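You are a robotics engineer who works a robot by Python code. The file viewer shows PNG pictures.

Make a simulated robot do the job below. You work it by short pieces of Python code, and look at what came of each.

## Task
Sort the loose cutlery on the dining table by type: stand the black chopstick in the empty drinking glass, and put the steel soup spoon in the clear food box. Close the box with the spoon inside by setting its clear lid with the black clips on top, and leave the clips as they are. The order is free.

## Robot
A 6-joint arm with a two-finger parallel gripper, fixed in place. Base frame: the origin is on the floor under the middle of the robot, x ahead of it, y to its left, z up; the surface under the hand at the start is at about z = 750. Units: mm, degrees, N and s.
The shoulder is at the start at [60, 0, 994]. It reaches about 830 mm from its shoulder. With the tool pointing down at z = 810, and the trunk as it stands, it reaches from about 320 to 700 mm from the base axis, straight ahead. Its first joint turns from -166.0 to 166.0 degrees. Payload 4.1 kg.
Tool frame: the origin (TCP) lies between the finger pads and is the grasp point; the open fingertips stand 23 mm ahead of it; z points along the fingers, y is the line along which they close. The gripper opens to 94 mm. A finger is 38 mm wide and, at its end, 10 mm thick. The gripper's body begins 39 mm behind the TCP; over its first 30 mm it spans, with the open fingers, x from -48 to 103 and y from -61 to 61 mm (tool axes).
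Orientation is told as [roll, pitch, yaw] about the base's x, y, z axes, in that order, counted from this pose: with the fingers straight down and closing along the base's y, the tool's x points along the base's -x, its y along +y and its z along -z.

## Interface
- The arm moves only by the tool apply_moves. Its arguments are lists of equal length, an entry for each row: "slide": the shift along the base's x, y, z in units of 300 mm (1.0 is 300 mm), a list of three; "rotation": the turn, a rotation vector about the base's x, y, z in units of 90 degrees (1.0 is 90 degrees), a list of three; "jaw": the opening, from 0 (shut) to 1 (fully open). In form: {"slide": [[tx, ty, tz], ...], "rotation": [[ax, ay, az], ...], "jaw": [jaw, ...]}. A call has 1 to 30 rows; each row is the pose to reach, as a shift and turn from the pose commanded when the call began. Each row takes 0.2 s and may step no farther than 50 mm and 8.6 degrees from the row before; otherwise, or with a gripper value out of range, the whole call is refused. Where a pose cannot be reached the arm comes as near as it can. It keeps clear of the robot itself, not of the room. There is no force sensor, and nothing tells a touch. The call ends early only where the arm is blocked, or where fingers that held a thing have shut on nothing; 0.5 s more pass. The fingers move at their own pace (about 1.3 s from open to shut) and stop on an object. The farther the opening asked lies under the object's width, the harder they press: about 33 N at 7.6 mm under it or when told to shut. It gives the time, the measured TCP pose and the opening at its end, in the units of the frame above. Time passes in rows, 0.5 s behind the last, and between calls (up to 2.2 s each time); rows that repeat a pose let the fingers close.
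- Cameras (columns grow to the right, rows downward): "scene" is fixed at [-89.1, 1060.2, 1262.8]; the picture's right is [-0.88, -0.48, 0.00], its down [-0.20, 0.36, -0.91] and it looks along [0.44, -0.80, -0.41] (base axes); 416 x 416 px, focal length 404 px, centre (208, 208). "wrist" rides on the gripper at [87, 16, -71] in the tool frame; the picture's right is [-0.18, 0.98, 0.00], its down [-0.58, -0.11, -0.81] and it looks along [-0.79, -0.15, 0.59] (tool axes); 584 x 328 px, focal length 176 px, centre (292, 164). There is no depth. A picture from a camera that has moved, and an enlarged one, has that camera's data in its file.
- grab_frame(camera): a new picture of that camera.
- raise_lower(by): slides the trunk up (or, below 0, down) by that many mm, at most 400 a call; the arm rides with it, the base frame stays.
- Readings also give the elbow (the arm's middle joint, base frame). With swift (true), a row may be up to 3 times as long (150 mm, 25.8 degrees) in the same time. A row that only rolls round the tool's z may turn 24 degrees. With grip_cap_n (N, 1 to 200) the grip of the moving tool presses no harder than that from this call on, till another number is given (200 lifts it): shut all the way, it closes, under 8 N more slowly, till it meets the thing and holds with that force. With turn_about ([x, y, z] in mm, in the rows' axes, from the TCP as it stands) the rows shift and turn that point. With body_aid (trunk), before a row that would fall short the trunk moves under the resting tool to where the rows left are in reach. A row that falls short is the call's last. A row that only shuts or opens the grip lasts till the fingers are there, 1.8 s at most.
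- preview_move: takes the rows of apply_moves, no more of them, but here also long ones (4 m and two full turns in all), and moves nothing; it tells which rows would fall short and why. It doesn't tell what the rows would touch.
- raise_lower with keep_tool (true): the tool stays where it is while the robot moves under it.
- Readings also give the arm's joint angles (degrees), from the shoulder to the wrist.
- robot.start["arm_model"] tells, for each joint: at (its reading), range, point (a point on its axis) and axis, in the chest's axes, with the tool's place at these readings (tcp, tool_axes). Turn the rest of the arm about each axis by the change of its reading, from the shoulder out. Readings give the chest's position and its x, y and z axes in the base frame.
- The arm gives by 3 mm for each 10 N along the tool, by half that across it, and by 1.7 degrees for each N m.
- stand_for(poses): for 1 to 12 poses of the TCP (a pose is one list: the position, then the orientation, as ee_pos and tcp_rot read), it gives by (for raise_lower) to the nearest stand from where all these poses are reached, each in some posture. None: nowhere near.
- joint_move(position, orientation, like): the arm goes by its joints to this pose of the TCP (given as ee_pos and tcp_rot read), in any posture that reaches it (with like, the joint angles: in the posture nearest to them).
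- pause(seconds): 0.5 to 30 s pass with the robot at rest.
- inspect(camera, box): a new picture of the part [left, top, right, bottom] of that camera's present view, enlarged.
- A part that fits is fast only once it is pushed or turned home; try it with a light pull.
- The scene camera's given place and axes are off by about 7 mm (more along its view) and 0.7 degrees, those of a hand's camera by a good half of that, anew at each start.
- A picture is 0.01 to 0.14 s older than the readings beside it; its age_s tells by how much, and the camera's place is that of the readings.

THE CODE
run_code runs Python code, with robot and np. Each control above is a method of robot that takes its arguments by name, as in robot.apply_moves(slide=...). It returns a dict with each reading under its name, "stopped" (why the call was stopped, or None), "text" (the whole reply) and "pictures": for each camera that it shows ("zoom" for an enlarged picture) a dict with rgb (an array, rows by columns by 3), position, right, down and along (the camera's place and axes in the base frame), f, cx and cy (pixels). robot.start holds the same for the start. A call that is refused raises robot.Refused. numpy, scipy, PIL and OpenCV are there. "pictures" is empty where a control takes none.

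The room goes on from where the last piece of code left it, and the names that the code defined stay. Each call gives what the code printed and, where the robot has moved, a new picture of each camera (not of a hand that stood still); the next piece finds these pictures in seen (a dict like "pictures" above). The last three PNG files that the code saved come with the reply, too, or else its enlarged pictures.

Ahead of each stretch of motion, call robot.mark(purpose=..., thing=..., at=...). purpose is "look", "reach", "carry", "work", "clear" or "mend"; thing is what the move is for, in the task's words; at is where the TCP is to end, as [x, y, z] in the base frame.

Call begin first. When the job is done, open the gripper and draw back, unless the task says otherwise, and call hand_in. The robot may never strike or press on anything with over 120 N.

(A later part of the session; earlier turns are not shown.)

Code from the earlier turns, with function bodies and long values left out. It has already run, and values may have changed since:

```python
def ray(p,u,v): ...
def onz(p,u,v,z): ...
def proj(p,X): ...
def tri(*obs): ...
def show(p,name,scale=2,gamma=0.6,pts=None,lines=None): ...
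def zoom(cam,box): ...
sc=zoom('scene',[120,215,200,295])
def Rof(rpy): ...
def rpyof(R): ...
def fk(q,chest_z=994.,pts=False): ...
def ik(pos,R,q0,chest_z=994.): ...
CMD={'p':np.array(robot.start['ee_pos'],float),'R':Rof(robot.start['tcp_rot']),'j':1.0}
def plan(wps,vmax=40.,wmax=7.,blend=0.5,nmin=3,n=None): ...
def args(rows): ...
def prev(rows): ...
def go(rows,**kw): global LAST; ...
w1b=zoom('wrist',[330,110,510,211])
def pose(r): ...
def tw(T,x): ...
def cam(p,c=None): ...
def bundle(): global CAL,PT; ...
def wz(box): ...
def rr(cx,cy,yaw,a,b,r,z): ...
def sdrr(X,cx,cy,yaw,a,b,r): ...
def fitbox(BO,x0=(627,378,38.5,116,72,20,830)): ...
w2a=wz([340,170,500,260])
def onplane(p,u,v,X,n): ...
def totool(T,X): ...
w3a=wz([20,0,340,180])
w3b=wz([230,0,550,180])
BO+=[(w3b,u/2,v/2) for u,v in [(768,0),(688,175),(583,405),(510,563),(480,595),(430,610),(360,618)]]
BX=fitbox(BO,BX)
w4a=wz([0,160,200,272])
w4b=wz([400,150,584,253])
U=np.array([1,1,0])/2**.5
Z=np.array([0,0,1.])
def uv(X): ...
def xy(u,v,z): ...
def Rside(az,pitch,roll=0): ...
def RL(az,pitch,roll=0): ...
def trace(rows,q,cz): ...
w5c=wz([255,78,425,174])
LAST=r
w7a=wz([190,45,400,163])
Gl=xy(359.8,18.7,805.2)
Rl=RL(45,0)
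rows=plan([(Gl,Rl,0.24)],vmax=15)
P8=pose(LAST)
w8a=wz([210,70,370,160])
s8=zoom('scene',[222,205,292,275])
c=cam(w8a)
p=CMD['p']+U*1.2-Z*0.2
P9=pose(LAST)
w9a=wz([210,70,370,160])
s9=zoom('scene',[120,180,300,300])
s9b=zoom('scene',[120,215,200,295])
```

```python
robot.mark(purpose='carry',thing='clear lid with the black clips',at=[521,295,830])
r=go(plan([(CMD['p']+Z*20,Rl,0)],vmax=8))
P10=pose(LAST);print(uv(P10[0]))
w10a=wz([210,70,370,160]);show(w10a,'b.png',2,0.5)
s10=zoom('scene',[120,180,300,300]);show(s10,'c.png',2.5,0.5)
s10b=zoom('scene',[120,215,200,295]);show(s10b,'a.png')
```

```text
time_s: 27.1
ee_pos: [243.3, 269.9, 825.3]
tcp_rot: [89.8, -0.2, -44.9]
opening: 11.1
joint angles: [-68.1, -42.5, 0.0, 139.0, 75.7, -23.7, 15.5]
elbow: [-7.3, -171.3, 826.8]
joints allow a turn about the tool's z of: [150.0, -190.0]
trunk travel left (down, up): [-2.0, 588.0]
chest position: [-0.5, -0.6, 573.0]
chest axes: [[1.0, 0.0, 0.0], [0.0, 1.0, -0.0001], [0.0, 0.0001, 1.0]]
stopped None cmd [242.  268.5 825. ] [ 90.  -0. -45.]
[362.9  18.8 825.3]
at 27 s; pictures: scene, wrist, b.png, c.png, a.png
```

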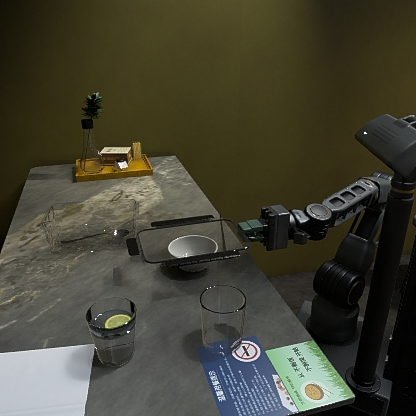

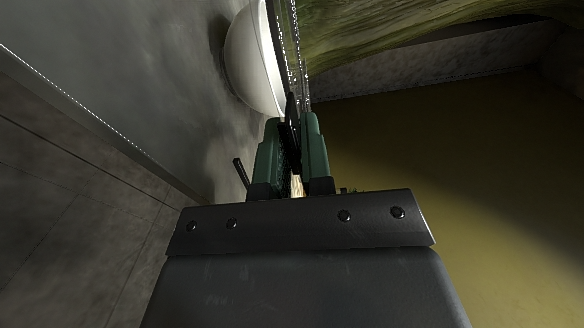

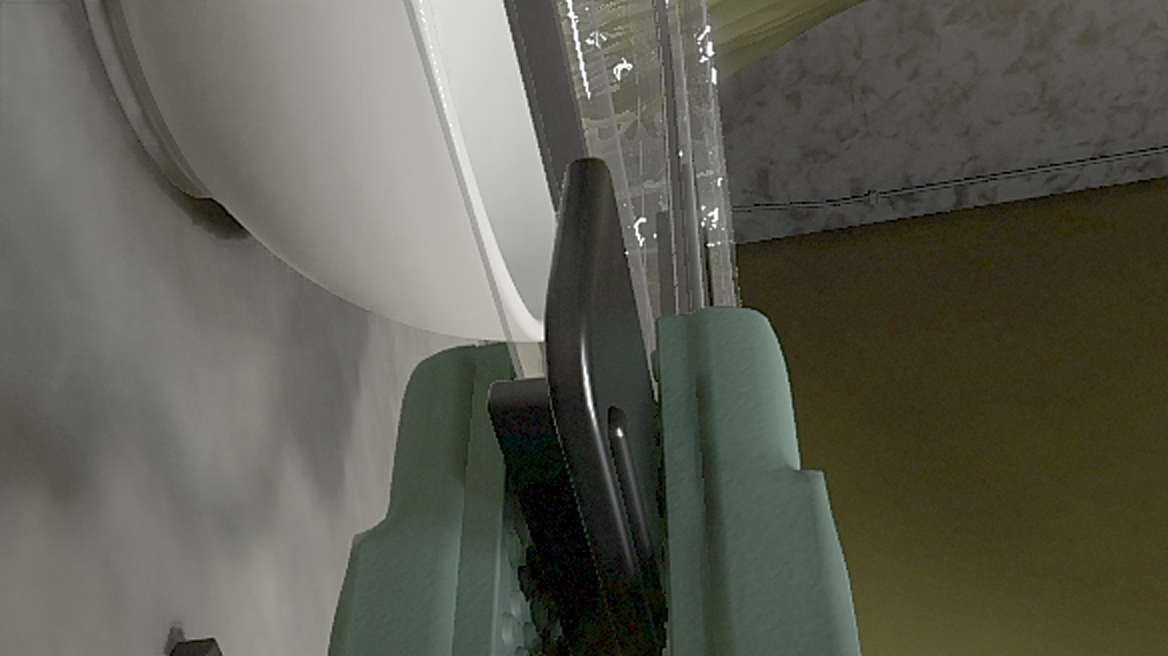

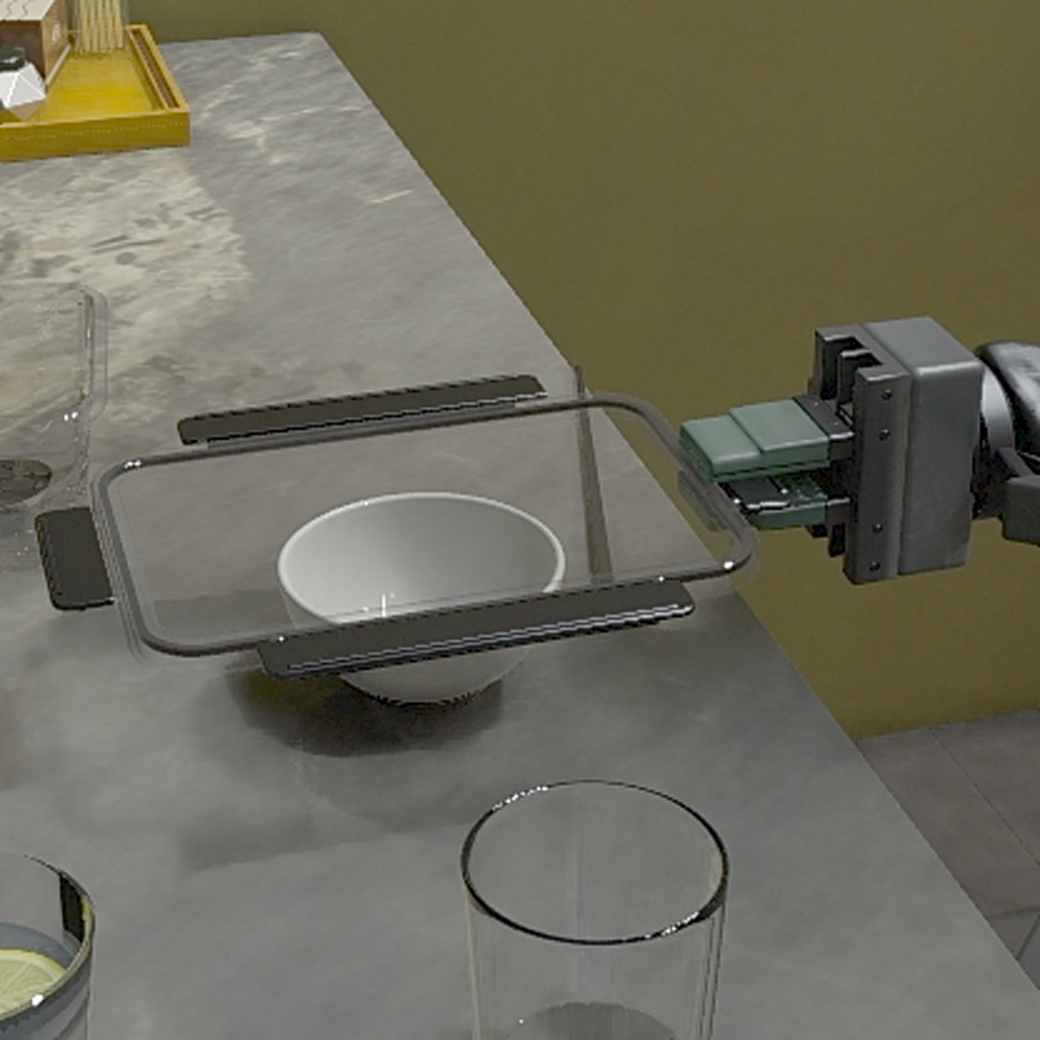

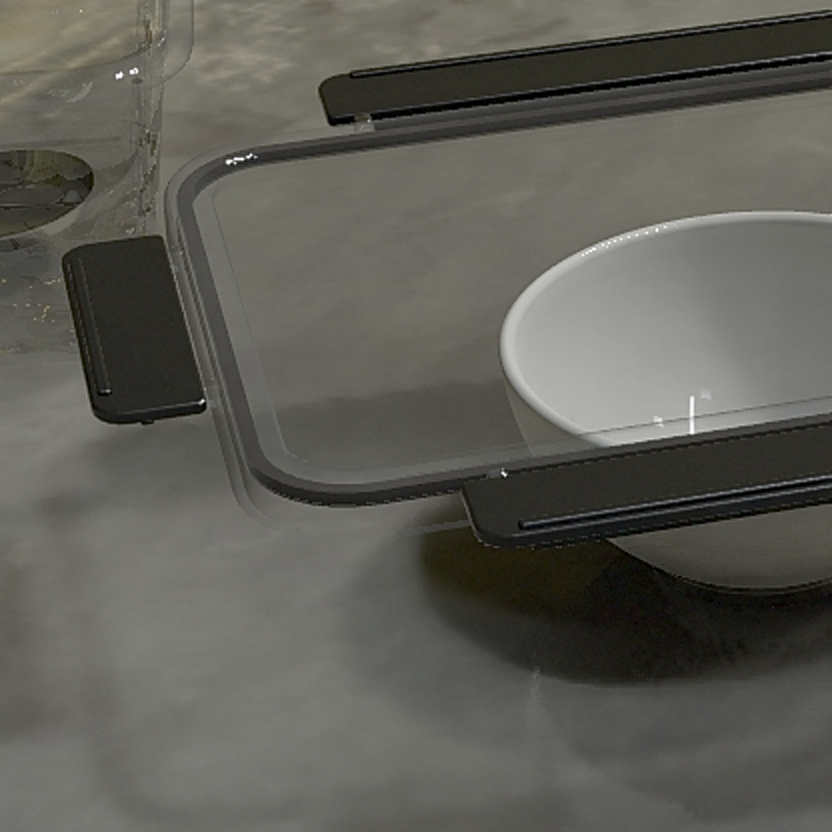

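```python
BO2=[b for b in BO if b[0] is not w1b]+[(w5c,u/2,v/2) for u,v in [(970,305),(940,348),(830,432),(720,517),(470,592),(350,598),(240,603),(215,590)]]+[(w1b,u/2,v/2) for u,v in [(755,530),(660,568),(572,601)]]
BX=fitbox(BO2,BX)
db=np.array([np.cos(np.radians(BX[2])),np.sin(np.radians(BX[2])),0]);lb=np.cross(Z,db)
T=np.array([BX[0],BX[1],848])-db*140.5-lb*0.7;RT=RL(BX[2],0)
robot.mark(purpose='carry',thing='clear lid with the black clips',at=(T-Z*15).round(0).tolist())
r=robot.raise_lower(by=55);LAST=r;print(r['text'],r['stopped']);CMD['p']=CMD['p']+Z*55
w=wz([210,70,370,160]);show(w,'a.png',2,0.5)
if r['opening']>10.7:
    rows=plan([(T+Z*25,RT,0),(T,RT,0)],blend=[(.25,.95)],vmax=22)
    trace(rows,LAST['joint angles'],LAST['chest position'][2]);prev(rows)
    r=go(rows)
    P11=pose(LAST)
    w11a=wz([190,0,430,135]);show(w11a,'b.png',2,0.6)
    s11=zoom('scene',[25,160,165,260]);show(s11,'c.png',2.5,0.6)
```

```text
[631.8 382.   37.8 117.9  76.6  26.3 834. ] [-0.4  0.3 -0.3 -0.9  0.6  0.8  1.6  2.2  0.6 -0.4 -0.6 -0.2  2.1  0.3
  0.   1.2 -0.1 -1.8  3.6 -1.3 -1.  -0.9 -0.6 -0.6  1.2  1.   0.7  0.
 -0.7 -1.8 -1.4  0.9  4.3  1.8  0.3  3.4  0.6 -1.4 -1.2 -1.6 -1.4 -2.1]
time_s: 28.4
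ee_pos: [242.4, 269.3, 878.8]
tcp_rot: [89.8, -0.2, -44.9]
opening: 11.1
joint angles: [-68.3, -42.6, 0.0, 138.9, 76.3, -23.9, 15.0]
elbow: [-7.6, -170.3, 881.2]
trunk travel left (down, up): [-57.0, 533.0]
chest position: [0.1, 0.5, 626.4]
chest axes: [[1.0, 0.0, 0.0], [0.0, 1.0, -0.0001], [0.0, 0.0001, 1.0]] None
[366.4  14.3 879.8] [-66.3 -41.8   0.  138.5  73.4 -22.5  17.9] 0.0
[377.1   5.4 879.5] [-62.5 -40.1   0.  137.8  67.7 -19.5  23.6] 0.0
[393.2  -7.8 879. ] [-57.3 -37.3   0.  136.4  56.3 -16.2  34.7] 0.0
[409.3 -21.1 878.4] [-52.9 -34.3   0.  134.9  42.4 -14.2  48.5] 0.0
[425.4 -34.3 877.9] [-49.1 -31.1   0.  133.1  27.8 -13.5  62.8] 0.0
[441.4 -47.6 877.4] [-45.8 -27.9   0.  131.1  15.  -13.7  75.4] 0.0
[457.5 -60.9 876.9] [-43.  -24.5   0.  128.9   4.8 -14.4  85.3] 0.0
[473.6 -74.1 876.4] [-40.5 -21.2   0.  126.5  -2.8 -15.4  92.7] 0.0
[489.7 -87.4 875.8] [-38.3 -17.8   0.  124.   -8.5 -16.3  98.1] 0.0
[ 505.8 -100.6  875.3] [-36.4 -14.4   0.  121.2 -12.8 -17.2 102.2] 0.0
[ 521.9 -113.9  874.8] [-34.8 -11.    0.  118.3 -16.1 -17.9 105.4] 0.0
[ 538.  -127.1  873.8] [-33.3  -7.7   0.  115.2 -18.8 -18.5 107.9] 0.0
[ 553.9 -140.3  871. ] [-31.9  -4.2   0.  112.2 -20.7 -19.1 109.6] 0.0
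[ 569.1 -152.8  864.5] [-30.8  -0.8   0.  109.7 -21.5 -20.2 110.3] 0.0
[ 576.5 -158.9  854.8] [-30.3   1.1   0.  109.2 -20.9 -21.6 109.5] 0.0
[ 577.4 -159.6  848. ] [-30.2   1.6   0.  109.9 -20.  -22.7 108.5] 0.0
16 rows: every row is in reach
time_s: 31.9
ee_pos: [521.4, 294.7, 847.2]
tcp_rot: [90.0, 0.0, -52.3]
opening: 11.1
joint angles: [-30.2, 1.5, 0.0, 110.1, -19.6, -22.9, 108.1]
elbow: [101.7, 19.3, 937.8]
joints allow a turn about the tool's z of: [60.0, -280.0]
trunk travel left (down, up): [-57.0, 533.0]
chest position: [0.1, 0.5, 626.4]
chest axes: [[1.0, 0.0, -0.0001], [0.0, 1.0, -0.0002], [0.0001, 0.0002, 1.0]]
stopped None cmd [521.2 295.4 848. ] [ 90.    0.  -52.2]
at 32 s; pictures: scene, wrist, a.png, b.png, c.png
```

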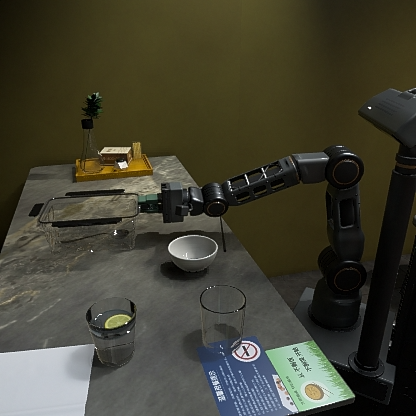

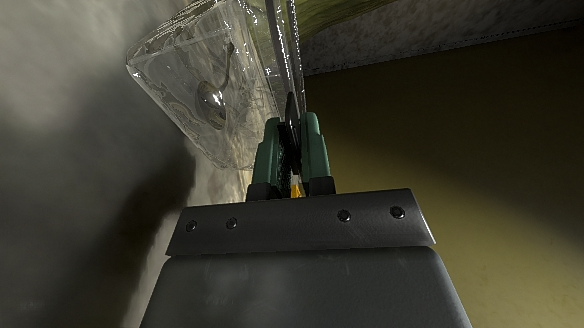

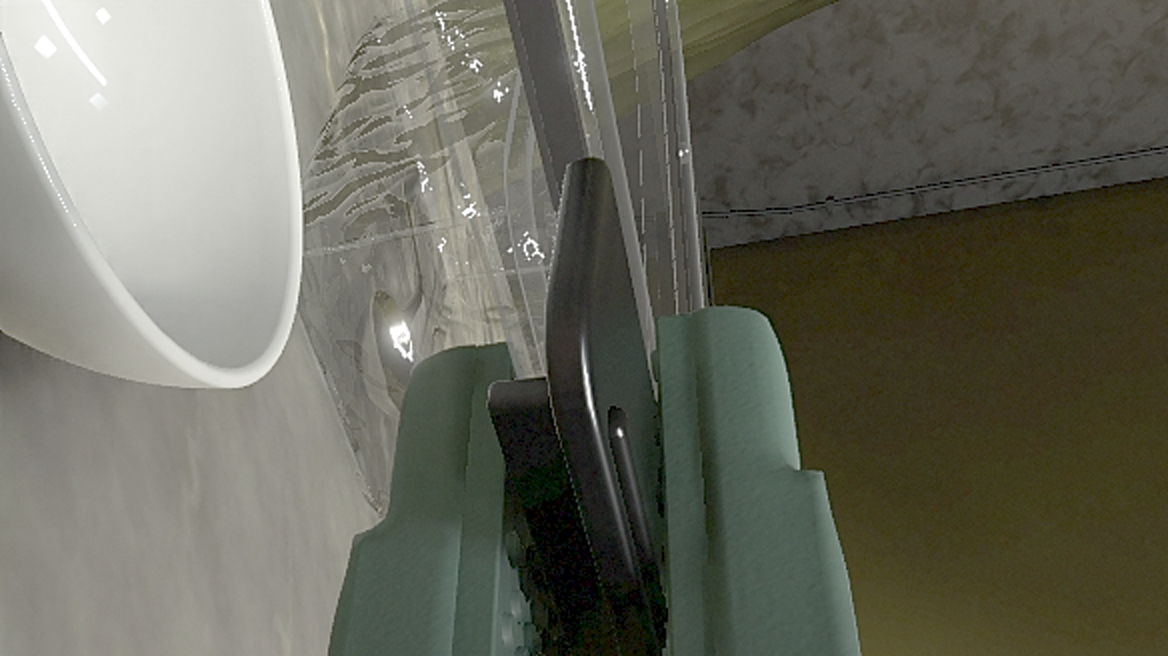

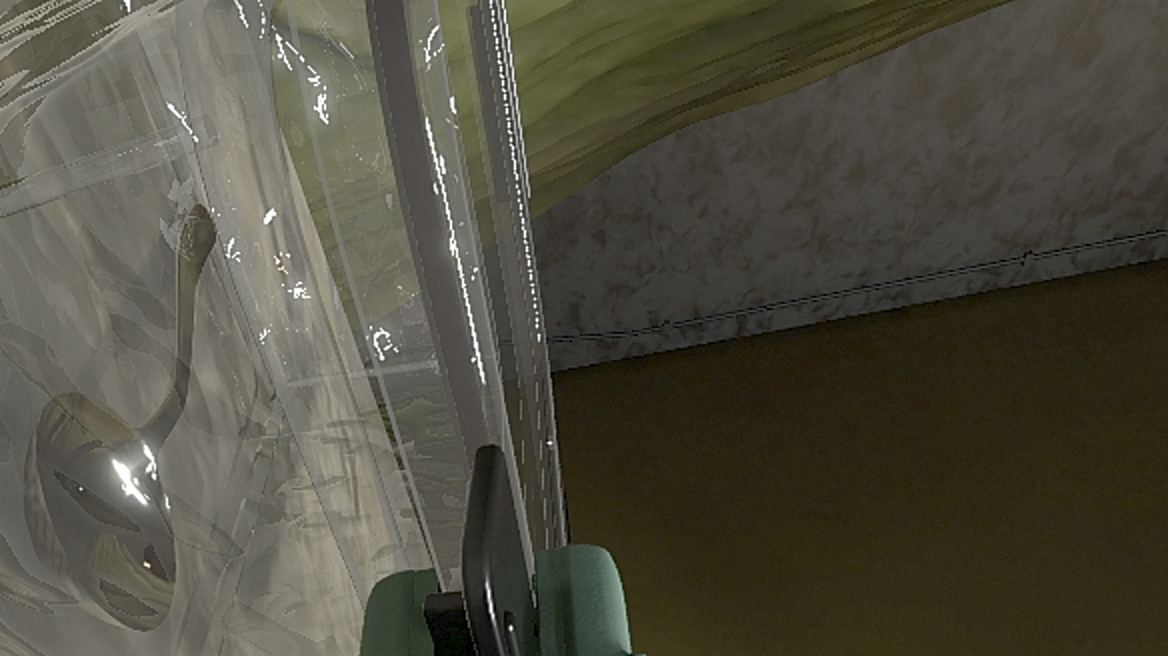

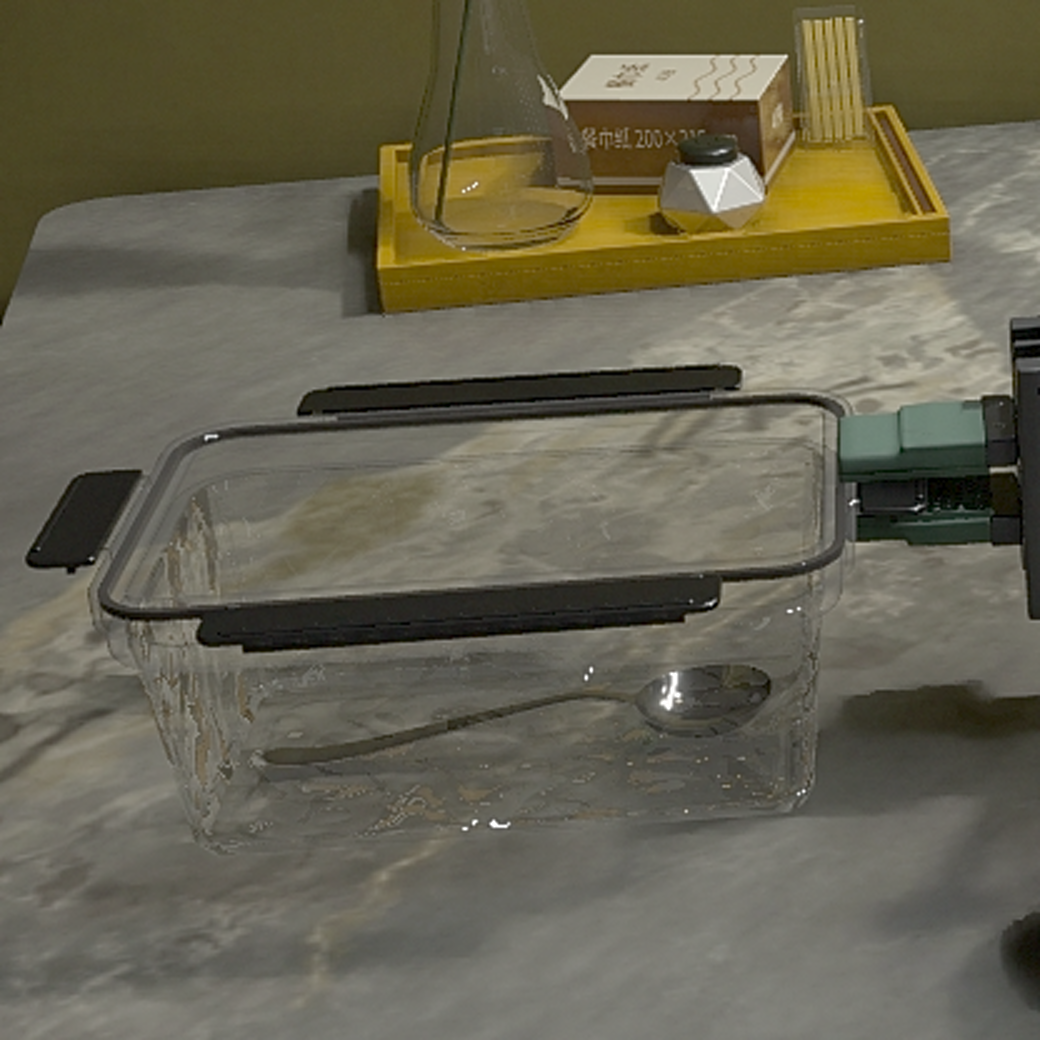

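```python
def zavg(c,box,n=4):
    ps=[zoom(c,box) for _ in range(n)];p=dict(ps[0]);p['rgb']=np.mean([x['rgb'] for x in ps],0)
    if c=='wrist': p['T']=pose(LAST)
    return p
def crop(p,box):
    q=dict(p);l,t,r_,b=box;q['rgb']=p['rgb'][t:b,l:r_];q['cx']=p['cx']-l;q['cy']=p['cy']-t;return q
def enh(p,lo=1,hi=99):
    q=dict(p);a,b=np.percentile(p['rgb'],[lo,hi]);q['rgb']=np.clip((p['rgb']-a)/(b-a),0,1)*255;return q
s11a=crop(zavg('scene',[20,180,89,249]),(90,70,298,310));s11b=crop(zavg('scene',[95,175,164,244]),(110,70,318,310))
show(enh(s11a),'a.png',4,1);show(enh(s11b),'b.png',4,1)
w11b=zavg('wrist',[110,0,430,180]);show(enh(crop(w11b,(0,0,400,328))),'c.png',3,1)
```

```text
at 32 s; pictures: a.png, b.png, c.png
```

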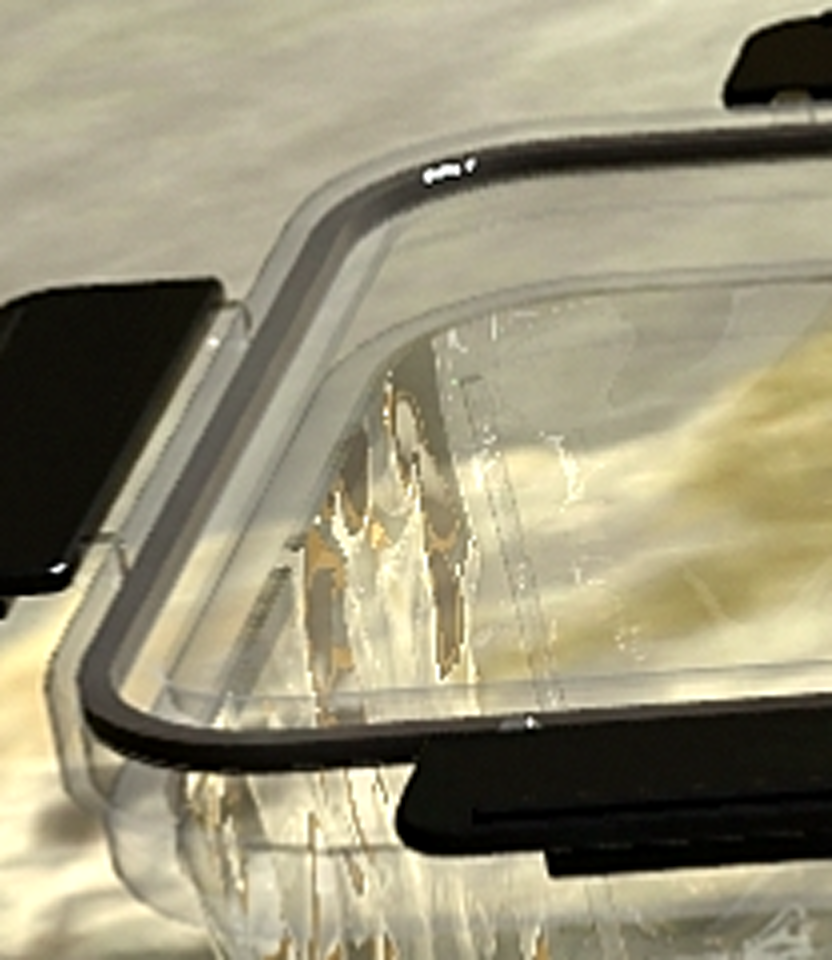

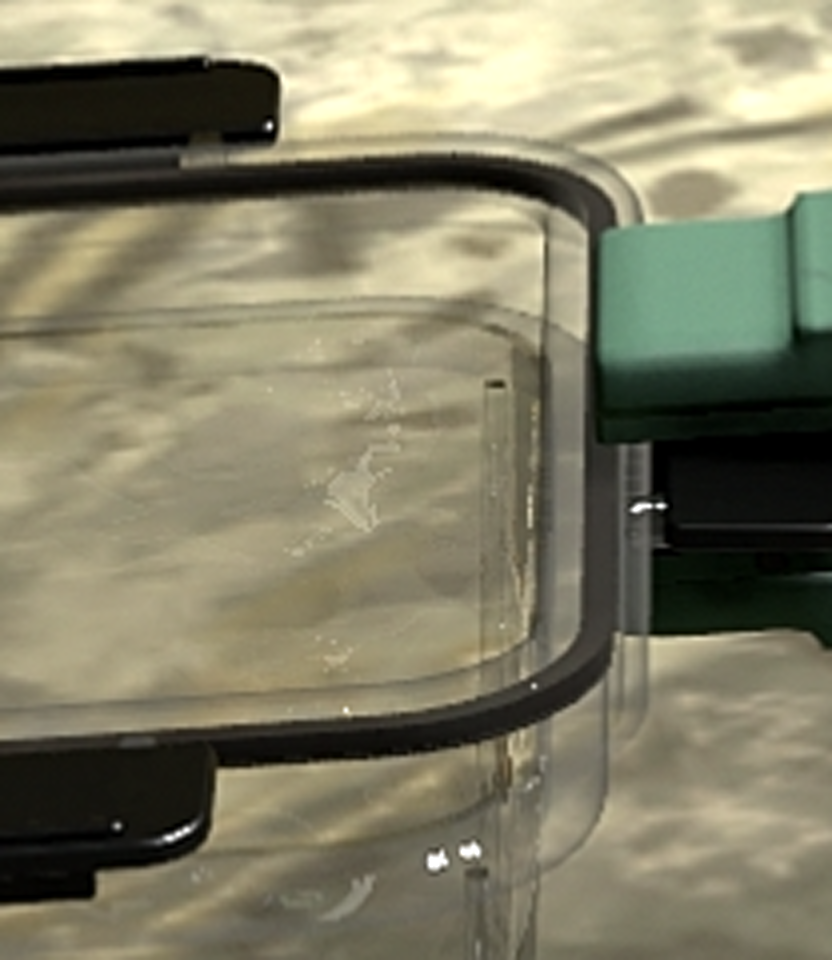

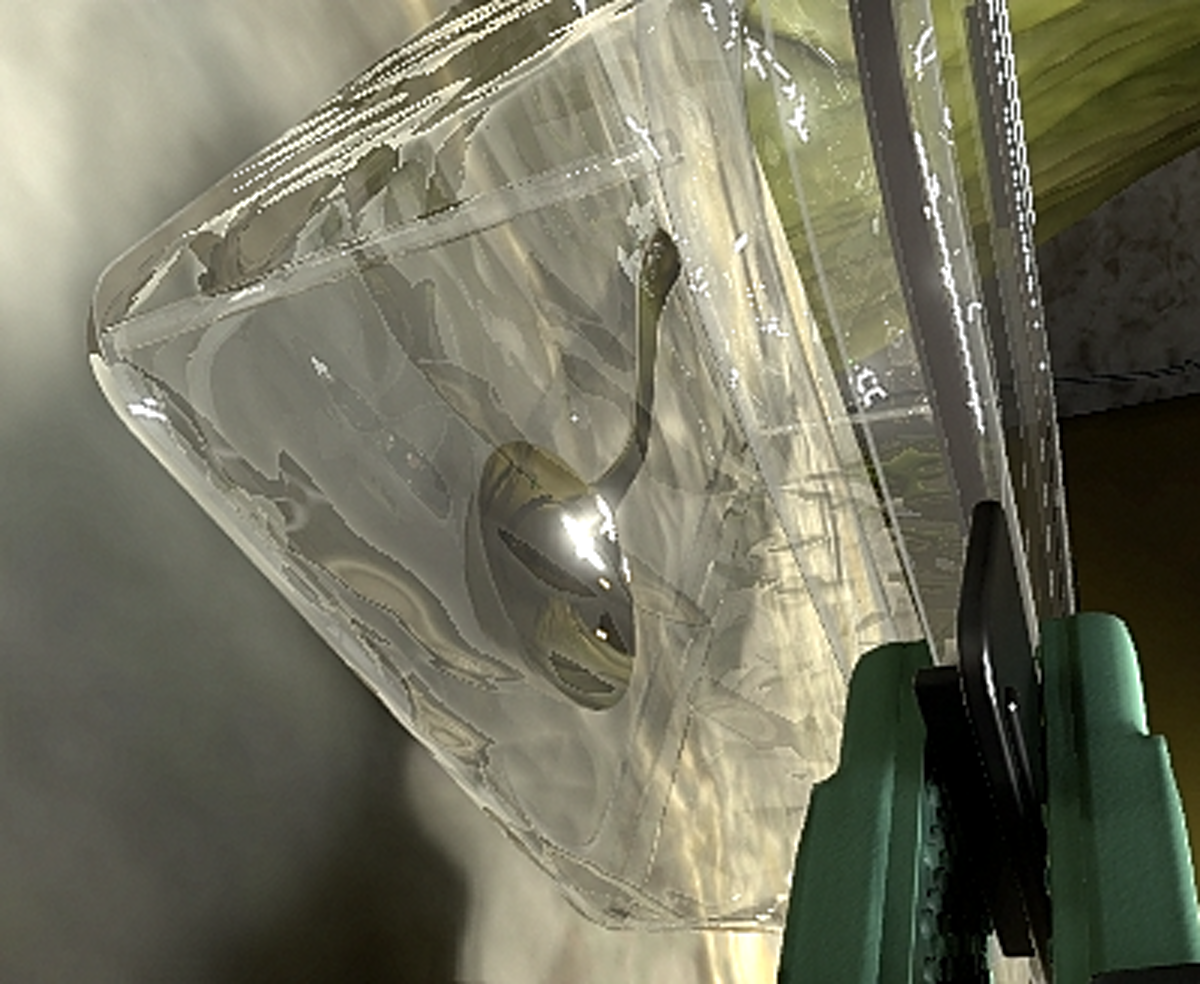

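```python
O=np.array([BX[0],BX[1],0])
def bf(X): return np.array([(X-O)@db,(X-O)@lb,X[2]])
def bp(p,sc_,pts,z): return [bf(onz(cam(p),u/sc_,v/sc_,z))[:2].round(1).tolist() for u,v in pts]
print('tcp',bf(P11[0]),'tip',bf(tw(P11,[0,0,23])))
for z in (831,832,833,834):
    print('--- rim z',z)
    print('scene near',bp(s11b,4,[(608,700),(607,780)],z),'right',bp(s11b,4,[(0,316),(200,304),(400,297)],z),bp(s11a,4,[(650,267),(830,260)],z),'far',bp(s11a,4,[(300,415),(235,548),(175,670)],z))
    print('W3 right',bp(w3a,2,[(290,0),(545,285),(800,565)],z),'left',bp(w3b,2,[(768,0),(688,175),(583,405)],z))
    print('W4 right',bp(w4a,1,[(0,160),(250,196),(495,230)],z),'left',bp(w4b,1,[(583,112),(350,184),(105,260)],z))
zl=P11[0][2]+6
print('lid near',bp(s11b,4,[(650,480),(650,600)],zl),'right',bp(s11b,4,[(300,135),(430,131)],zl),bp(s11a,4,[(600,113),(720,108)],zl),'far',bp(s11a,4,[(270,245),(165,445),(62,640)],zl))
print('lid left top edge',bp(s11b,4,[(0,708),(300,693)],zl),bp(s11a,4,[(450,682),(830,660)],zl))
zg=P11[0][2]+4
print('gasket top: right outer',bp(s11b,4,[(0,175),(300,160),(430,156)],zg),bp(s11a,4,[(600,135),(830,125)],zg),'left inner',bp(s11b,4,[(0,742),(300,725)],zg),bp(s11a,4,[(300,729),(830,692)],zg))
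print('gasket near outer/inner',bp(s11b,4,[(619,560),(583,560)],zg),'far outer',bp(s11a,4,[(290,275),(100,630)],zg))
print('w2a rim top',[bf(onplane(cam(w2a),u/2,v/2,O-db*116,db)) for u,v in [(700,578),(850,572),(960,568)]],'bottom',[bf(onplane(cam(w2a),u/2,v/2,O-db*116,db)) for u,v in [(720,528),(950,517)]],cam(w2a)['position'])
print('w11 rim bottom',[bf(onplane(cam(w11a),u/2,v/2,O-db*116,db)) for u,v in [(285,410),(362,600)]],'skirt',[bf(onplane(cam(w11a),u/2,v/2,O-db*121,db)) for u,v in [(385,420),(440,585)]])
show(enh(w4a),'a.png',2,.7);show(enh(w4b),'b.png',2,.7)
```

```text
tcp [-140.7   -1.4  847.2] tip [-117.7   -1.4  847.2]
--- rim z 831
scene near [[-117.3, 30.9], [-117.2, 50.6]] right [[-47.8, -85.9], [-70.5, -85.8], [-93.3, -84.2]] [[89.9, -87.2], [70.0, -86.0]] far [[120.8, -50.8], [120.5, -15.8], [120.3, 14.6]]
W3 right [[-94.5, -77.5], [-53.3, -78.2], [53.0, -78.6]] left [[-64.2, 79.7], [-41.4, 79.5], [12.3, 79.2]]
W4 right [[-67.5, -103.5], [-42.3, -101.4], [4.3, -95.7]] left [[-45.8, 95.6], [-20.1, 95.1], [44.7, 94.0]]
--- rim z 832
scene near [[-117.4, 33.0], [-117.3, 52.7]] right [[-48.1, -83.5], [-70.7, -83.4], [-93.4, -81.7]] [[89.3, -84.8], [69.5, -83.6]] far [[120.2, -48.4], [119.9, -13.5], [119.7, 16.8]]
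W3 right [[-94.7, -76.7], [-53.9, -77.4], [51.4, -77.7]] left [[-64.7, 79.0], [-42.2, 78.9], [11.1, 78.6]]
W4 right [[-69.8, -97.5], [-45.9, -95.5], [-1.7, -90.1]] left [[-49.2, 91.4], [-24.9, 90.9], [36.6, 89.9]]
--- rim z 833
scene near [[-117.4, 35.2], [-117.4, 54.9]] right [[-48.3, -81.0], [-70.9, -80.9], [-93.6, -79.3]] [[88.8, -82.4], [69.0, -81.1]] far [[119.5, -46.1], [119.3, -11.2], [119.1, 19.0]]
W3 right [[-95.0, -75.8], [-54.5, -76.5], [49.8, -76.9]] left [[-65.2, 78.4], [-42.9, 78.2], [9.8, 78.0]]
W4 right [[-72.2, -91.6], [-49.5, -89.6], [-7.7, -84.5]] left [[-52.6, 87.2], [-29.6, 86.7], [28.6, 85.8]]
--- rim z 834
scene near [[-117.5, 37.4], [-117.4, 57.0]] right [[-48.5, -78.6], [-71.0, -78.5], [-93.7, -76.9]] [[88.2, -79.9], [68.5, -78.7]] far [[118.9, -43.7], [118.7, -8.9], [118.5, 21.2]]
W3 right [[-95.2, -75.0], [-55.1, -75.7], [48.2, -76.0]] left [[-65.7, 77.8], [-43.6, 77.6], [8.6, 77.3]]
W4 right [[-74.5, -85.6], [-53.1, -83.8], [-13.6, -78.9]] left [[-56.1, 83.0], [-34.4, 82.5], [20.5, 81.6]]
lid near [[-123.3, 24.6], [-123.2, 55.3]] right [[-83.9, -80.6], [-98.6, -79.5]] [[90.7, -79.3], [77.7, -78.6]] far [[119.4, -46.0], [119.2, 7.2], [119.1, 54.6]]
lid left top edge [[-58.9, 71.1], [-88.5, 72.4]] [[79.3, 70.7], [43.2, 71.5]]
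gasket top: right outer [[-50.2, -78.8], [-83.8, -77.9], [-98.5, -76.8]] [[90.7, -77.6], [65.8, -76.5]] left inner [[-58.9, 74.9], [-88.4, 75.7]] [[92.8, 75.0], [43.0, 74.7]]
gasket near outer/inner [[-119.9, 40.2], [-116.2, 39.6]] far outer [[116.9, -42.0], [117.2, 48.3]]
w2a rim top [array([-116. ,    8.3,  835.2]), array([-116. ,   32.2,  835.3]), array([-116. ,   49.8,  835.4])] bottom [array([-116. ,   14.4,  828.4]), array([-116. ,   51.9,  828.2])] [466.7  54.3 832.4]
w11 rim bottom [array([-116. ,   41. ,  828.7]), array([-116. ,   12.3,  828.7])] skirt [array([-121. ,   40.3,  840.9]), array([-121. ,   16.8,  841.4])]
at 32 s; pictures: a.png, b.png
```

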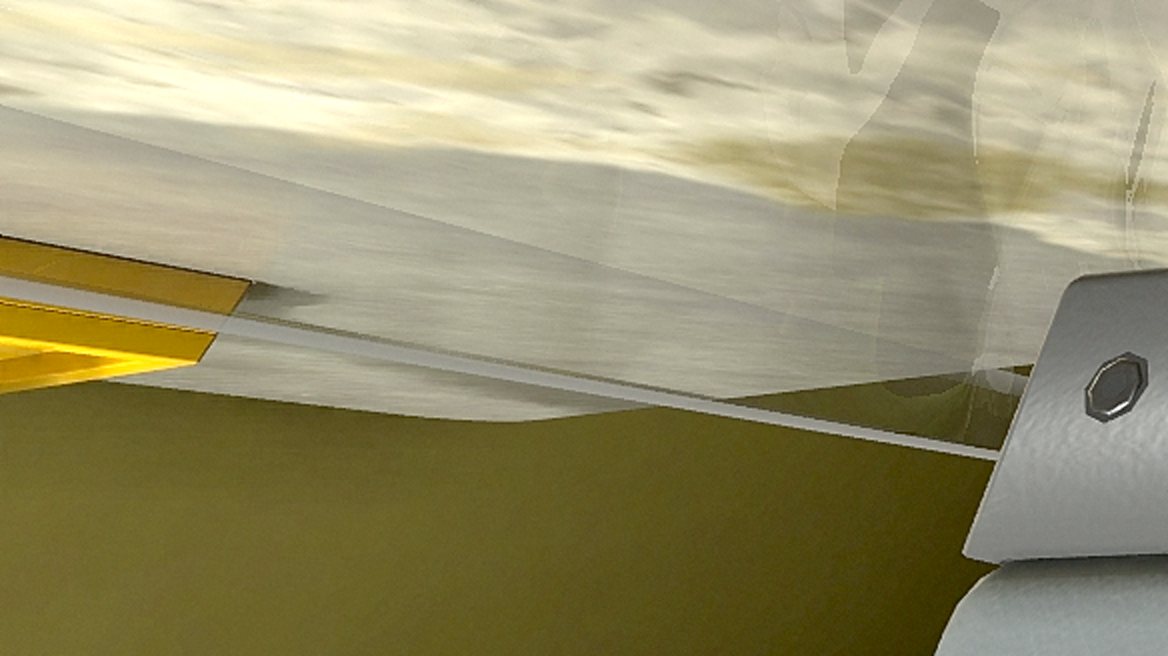

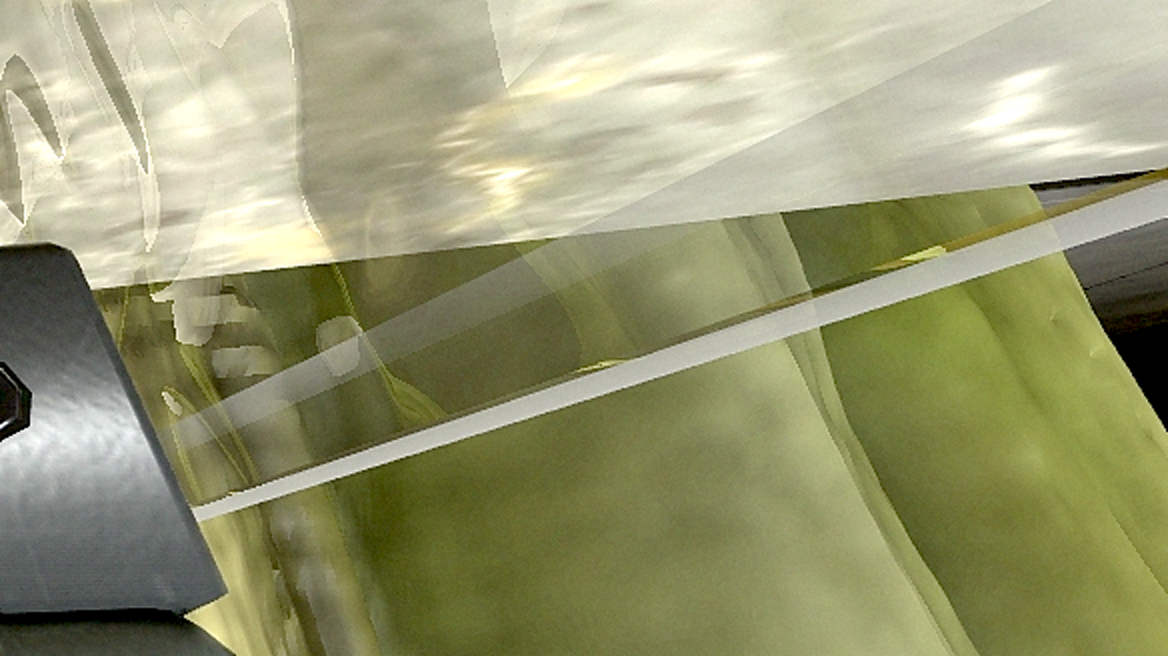

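```python
zk=P11[0][2]+4.3
print('now  right',bp(s11a,4,[(795,106)],zk),bp(s11b,4,[(204,142)],zk),'left',bp(s11a,4,[(520,726)],zk),bp(s11b,4,[(138,743)],zk),'far',bp(s11a,4,[(230,325),(100,555)],zk))
print('now clips: right',bp(s11a,4,[(726,103)],zk-2),'far',bp(s11a,4,[(218,279)],zk+1),'left',bp(s11a,4,[(430,735)],zk+1))
def tl(T,p,sc_,pts,z): return [totool(T,onz(cam(p),u/sc_,v/sc_,z))[[2,0]].round(1).tolist() for u,v in pts]
z10=P10[0][2]+4.3
print('tool, at lift ',tl(P10,s10b,2,[(364,123),(499,474)],z10),tl(P10,s10b,2,[(329,125)],z10-2),tl(P10,s10b,2,[(162,236),(462,490)],z10+1))
print('tool, now     ',tl(P11,s11a,4,[(795,106),(520,726)],zk),tl(P11,s11a,4,[(726,103)],zk-2),tl(P11,s11a,4,[(218,279),(430,735)],zk+1))
print('ribs',bf(onplane(cam(s11b),495/4,384/4,Z*826,Z)),bf(onplane(cam(s11b),476/4,872/4,Z*826,Z)))
print('rib wrist',[bf(onplane(cam(w11a),u/2,v/2,O-db*104,db)) for u,v in [(210,116),(217,143)]])
```

```text
now  right [[70.4, -82.2]] [[-72.8, -84.6]] left [[71.6, 78.4]] [[-72.6, 78.0]] far [[120.2, -28.2], [121.0, 30.4]]
now clips: right [[79.3, -89.5]] far [[123.5, -38.9]] left [[79.3, 81.2]]
tool, at lift  [[210.8, -78.4], [210.3, 82.5]] [[218.2, -83.7]] [[262.5, -34.4], [218.7, 87.9]]
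tool, now      [[211.2, -80.5], [212.2, 80.1]] [[220.2, -87.7]] [[264.3, -37.1], [219.9, 83.0]]
ribs [-104.   -68.4  826. ] [-103.6   60.   826. ]
rib wrist [array([-104. ,   65.7,  828.9]), array([-104. ,   63.5,  828.6])]
at 32 s; pictures: none, as the robot has not moved
```

```python
def bw(a,b,z): return O+db*a+lb*b+Z*z
robot.mark(purpose='carry',thing='clear lid with the black clips',at=bw(-138,0.5,851).round(0).tolist())
print(bf(CMD['p']))
r=go(plan([(bw(-137.6,0.8,852),RL(BX[2],1.9),0)]))
P12=pose(LAST);print(bf(P12[0]),bf(tw(P12,[0.5,-6.2,260])))
def looks():
    a=crop(zavg('scene',[20,180,89,249]),(90,70,298,310));b=crop(zavg('scene',[95,175,164,244]),(110,70,318,310))
    show(enh(a),'a.png',4,1);show(enh(b),'b.png',4,1)
    c=zavg('wrist',[130,0,450,180]);show(enh(crop(c,(100,0,400,328))),'c.png',3,0.8)
    return a,b,c
s12a,s12b,w12=looks()
```

```text
[-140.5   -0.7  848. ]
time_s: 32.8
ee_pos: [522.1, 297.8, 851.7]
tcp_rot: [88.0, 0.0, -52.4]
opening: 11.1
joint angles: [-30.5, 1.5, 0.0, 108.3, -22.1, -19.2, 110.8]
elbow: [97.7, 21.1, 938.5]
joints allow a turn about the tool's z of: [60.0, -280.0]
trunk travel left (down, up): [-57.0, 533.0]
chest position: [0.1, 0.4, 626.4]
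chest axes: [[1.0, 0.0, 0.0], [0.0, 1.0, -0.0001], [0.0, 0.0001, 1.0]]
stopped None cmd [522.5 298.4 852. ] [ 88.1   0.  -52.2]
[-138.3    0.6  851.7] [121.3   0.3 836.4]
at 33 s; pictures: scene, wrist, a.png, b.png, c.png
```

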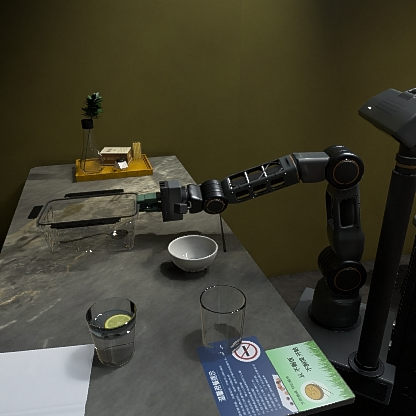

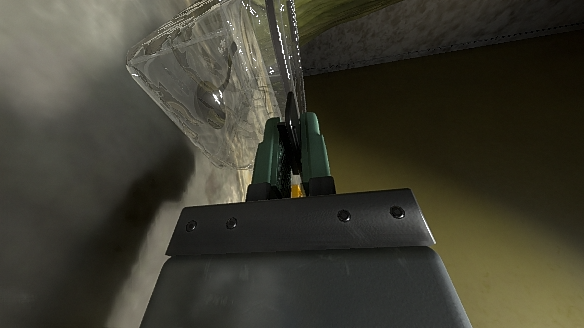

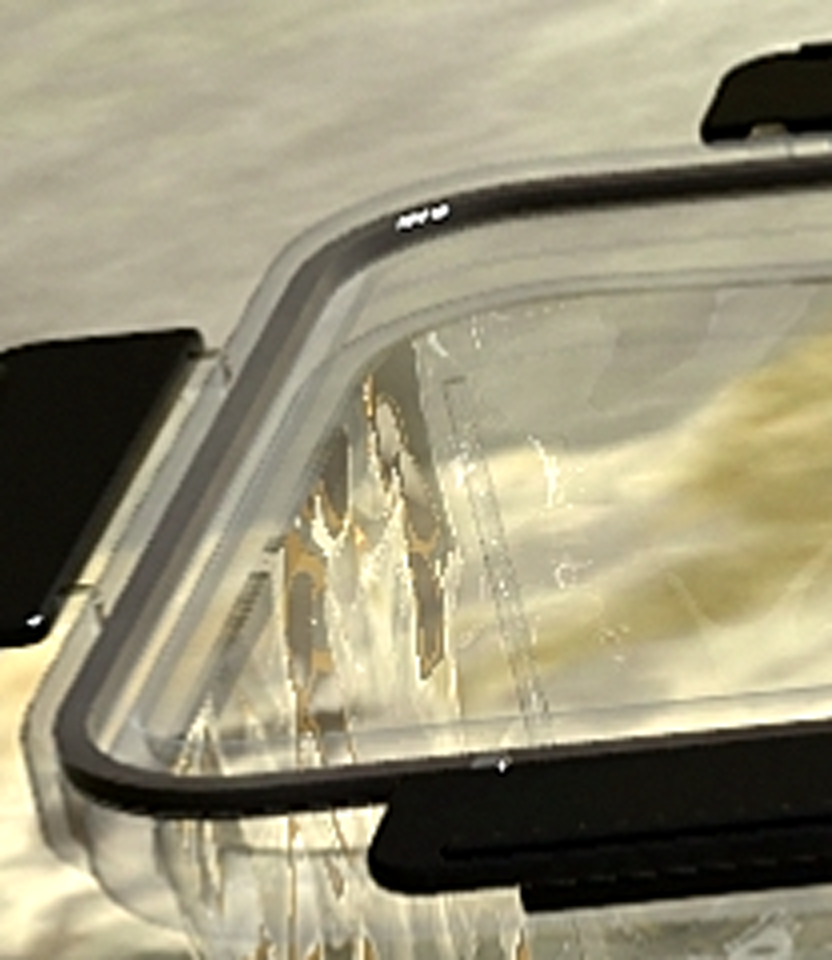

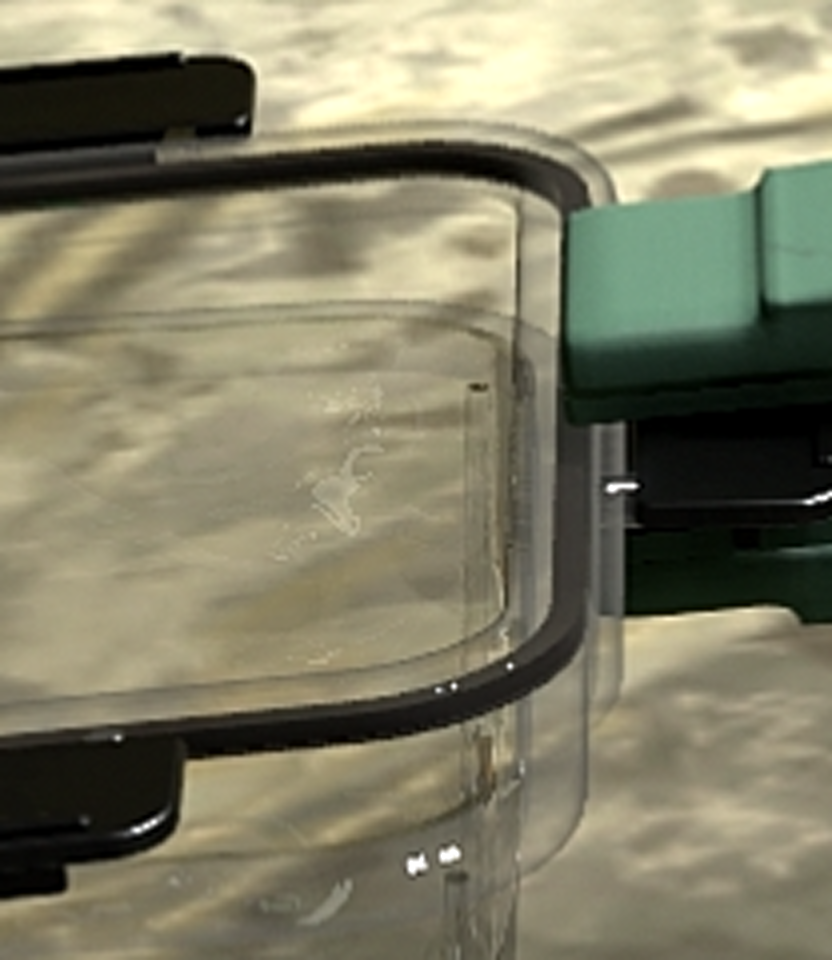

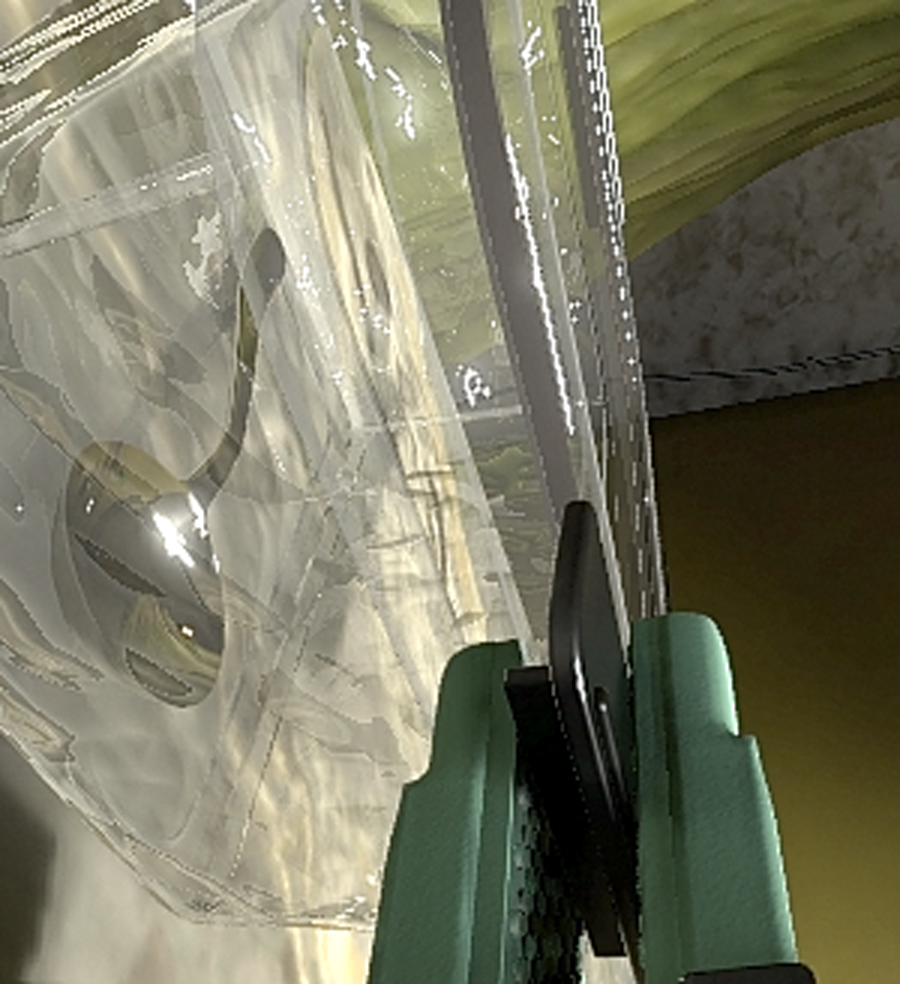

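```python
robot.mark(purpose='carry',thing='clear lid with the black clips',at=bw(-135,1.3,854.5).round(0).tolist())
az=BX[2]
r=go([(bw(-137.6,1.0,854.5),RL(az,2.1),0),(bw(-135.0,1.4,854.5),RL(az,2.3),0),(bw(-134.9,1.4,854.5),RL(az,2.8),0),(bw(-134.8,1.4,854.5),RL(az,3.4),0),(bw(-134.7,1.4,854.5),RL(az,3.9),0)])
P13=pose(LAST);print(bf(P13[0]),bf(tw(P13,[0.5,-6.2,260])))
s13a,s13b,w13=looks()
```

```text
time_s: 34.2
ee_pos: [524.6, 300.9, 853.5]
tcp_rot: [86.2, 0.1, -52.5]
opening: 11.1
joint angles: [-30.8, 1.8, 0.0, 106.6, -24.9, -16.1, 113.8]
elbow: [98.1, 23.6, 939.2]
joints allow a turn about the tool's z of: [60.0, -290.0]
trunk travel left (down, up): [-57.0, 533.0]
chest position: [0.1, 0.5, 626.4]
chest axes: [[1.0, 0.0, 0.0], [0.0, 1.0, -0.0001], [0.0, 0.0001, 1.0]]
stopped None cmd [524.5 300.6 854.5] [ 86.1  -0.  -52.2]
[-134.4    1.5  853.5] [124.6   0.8 830.1]
at 34 s; pictures: scene, wrist, a.png, b.png, c.png
```

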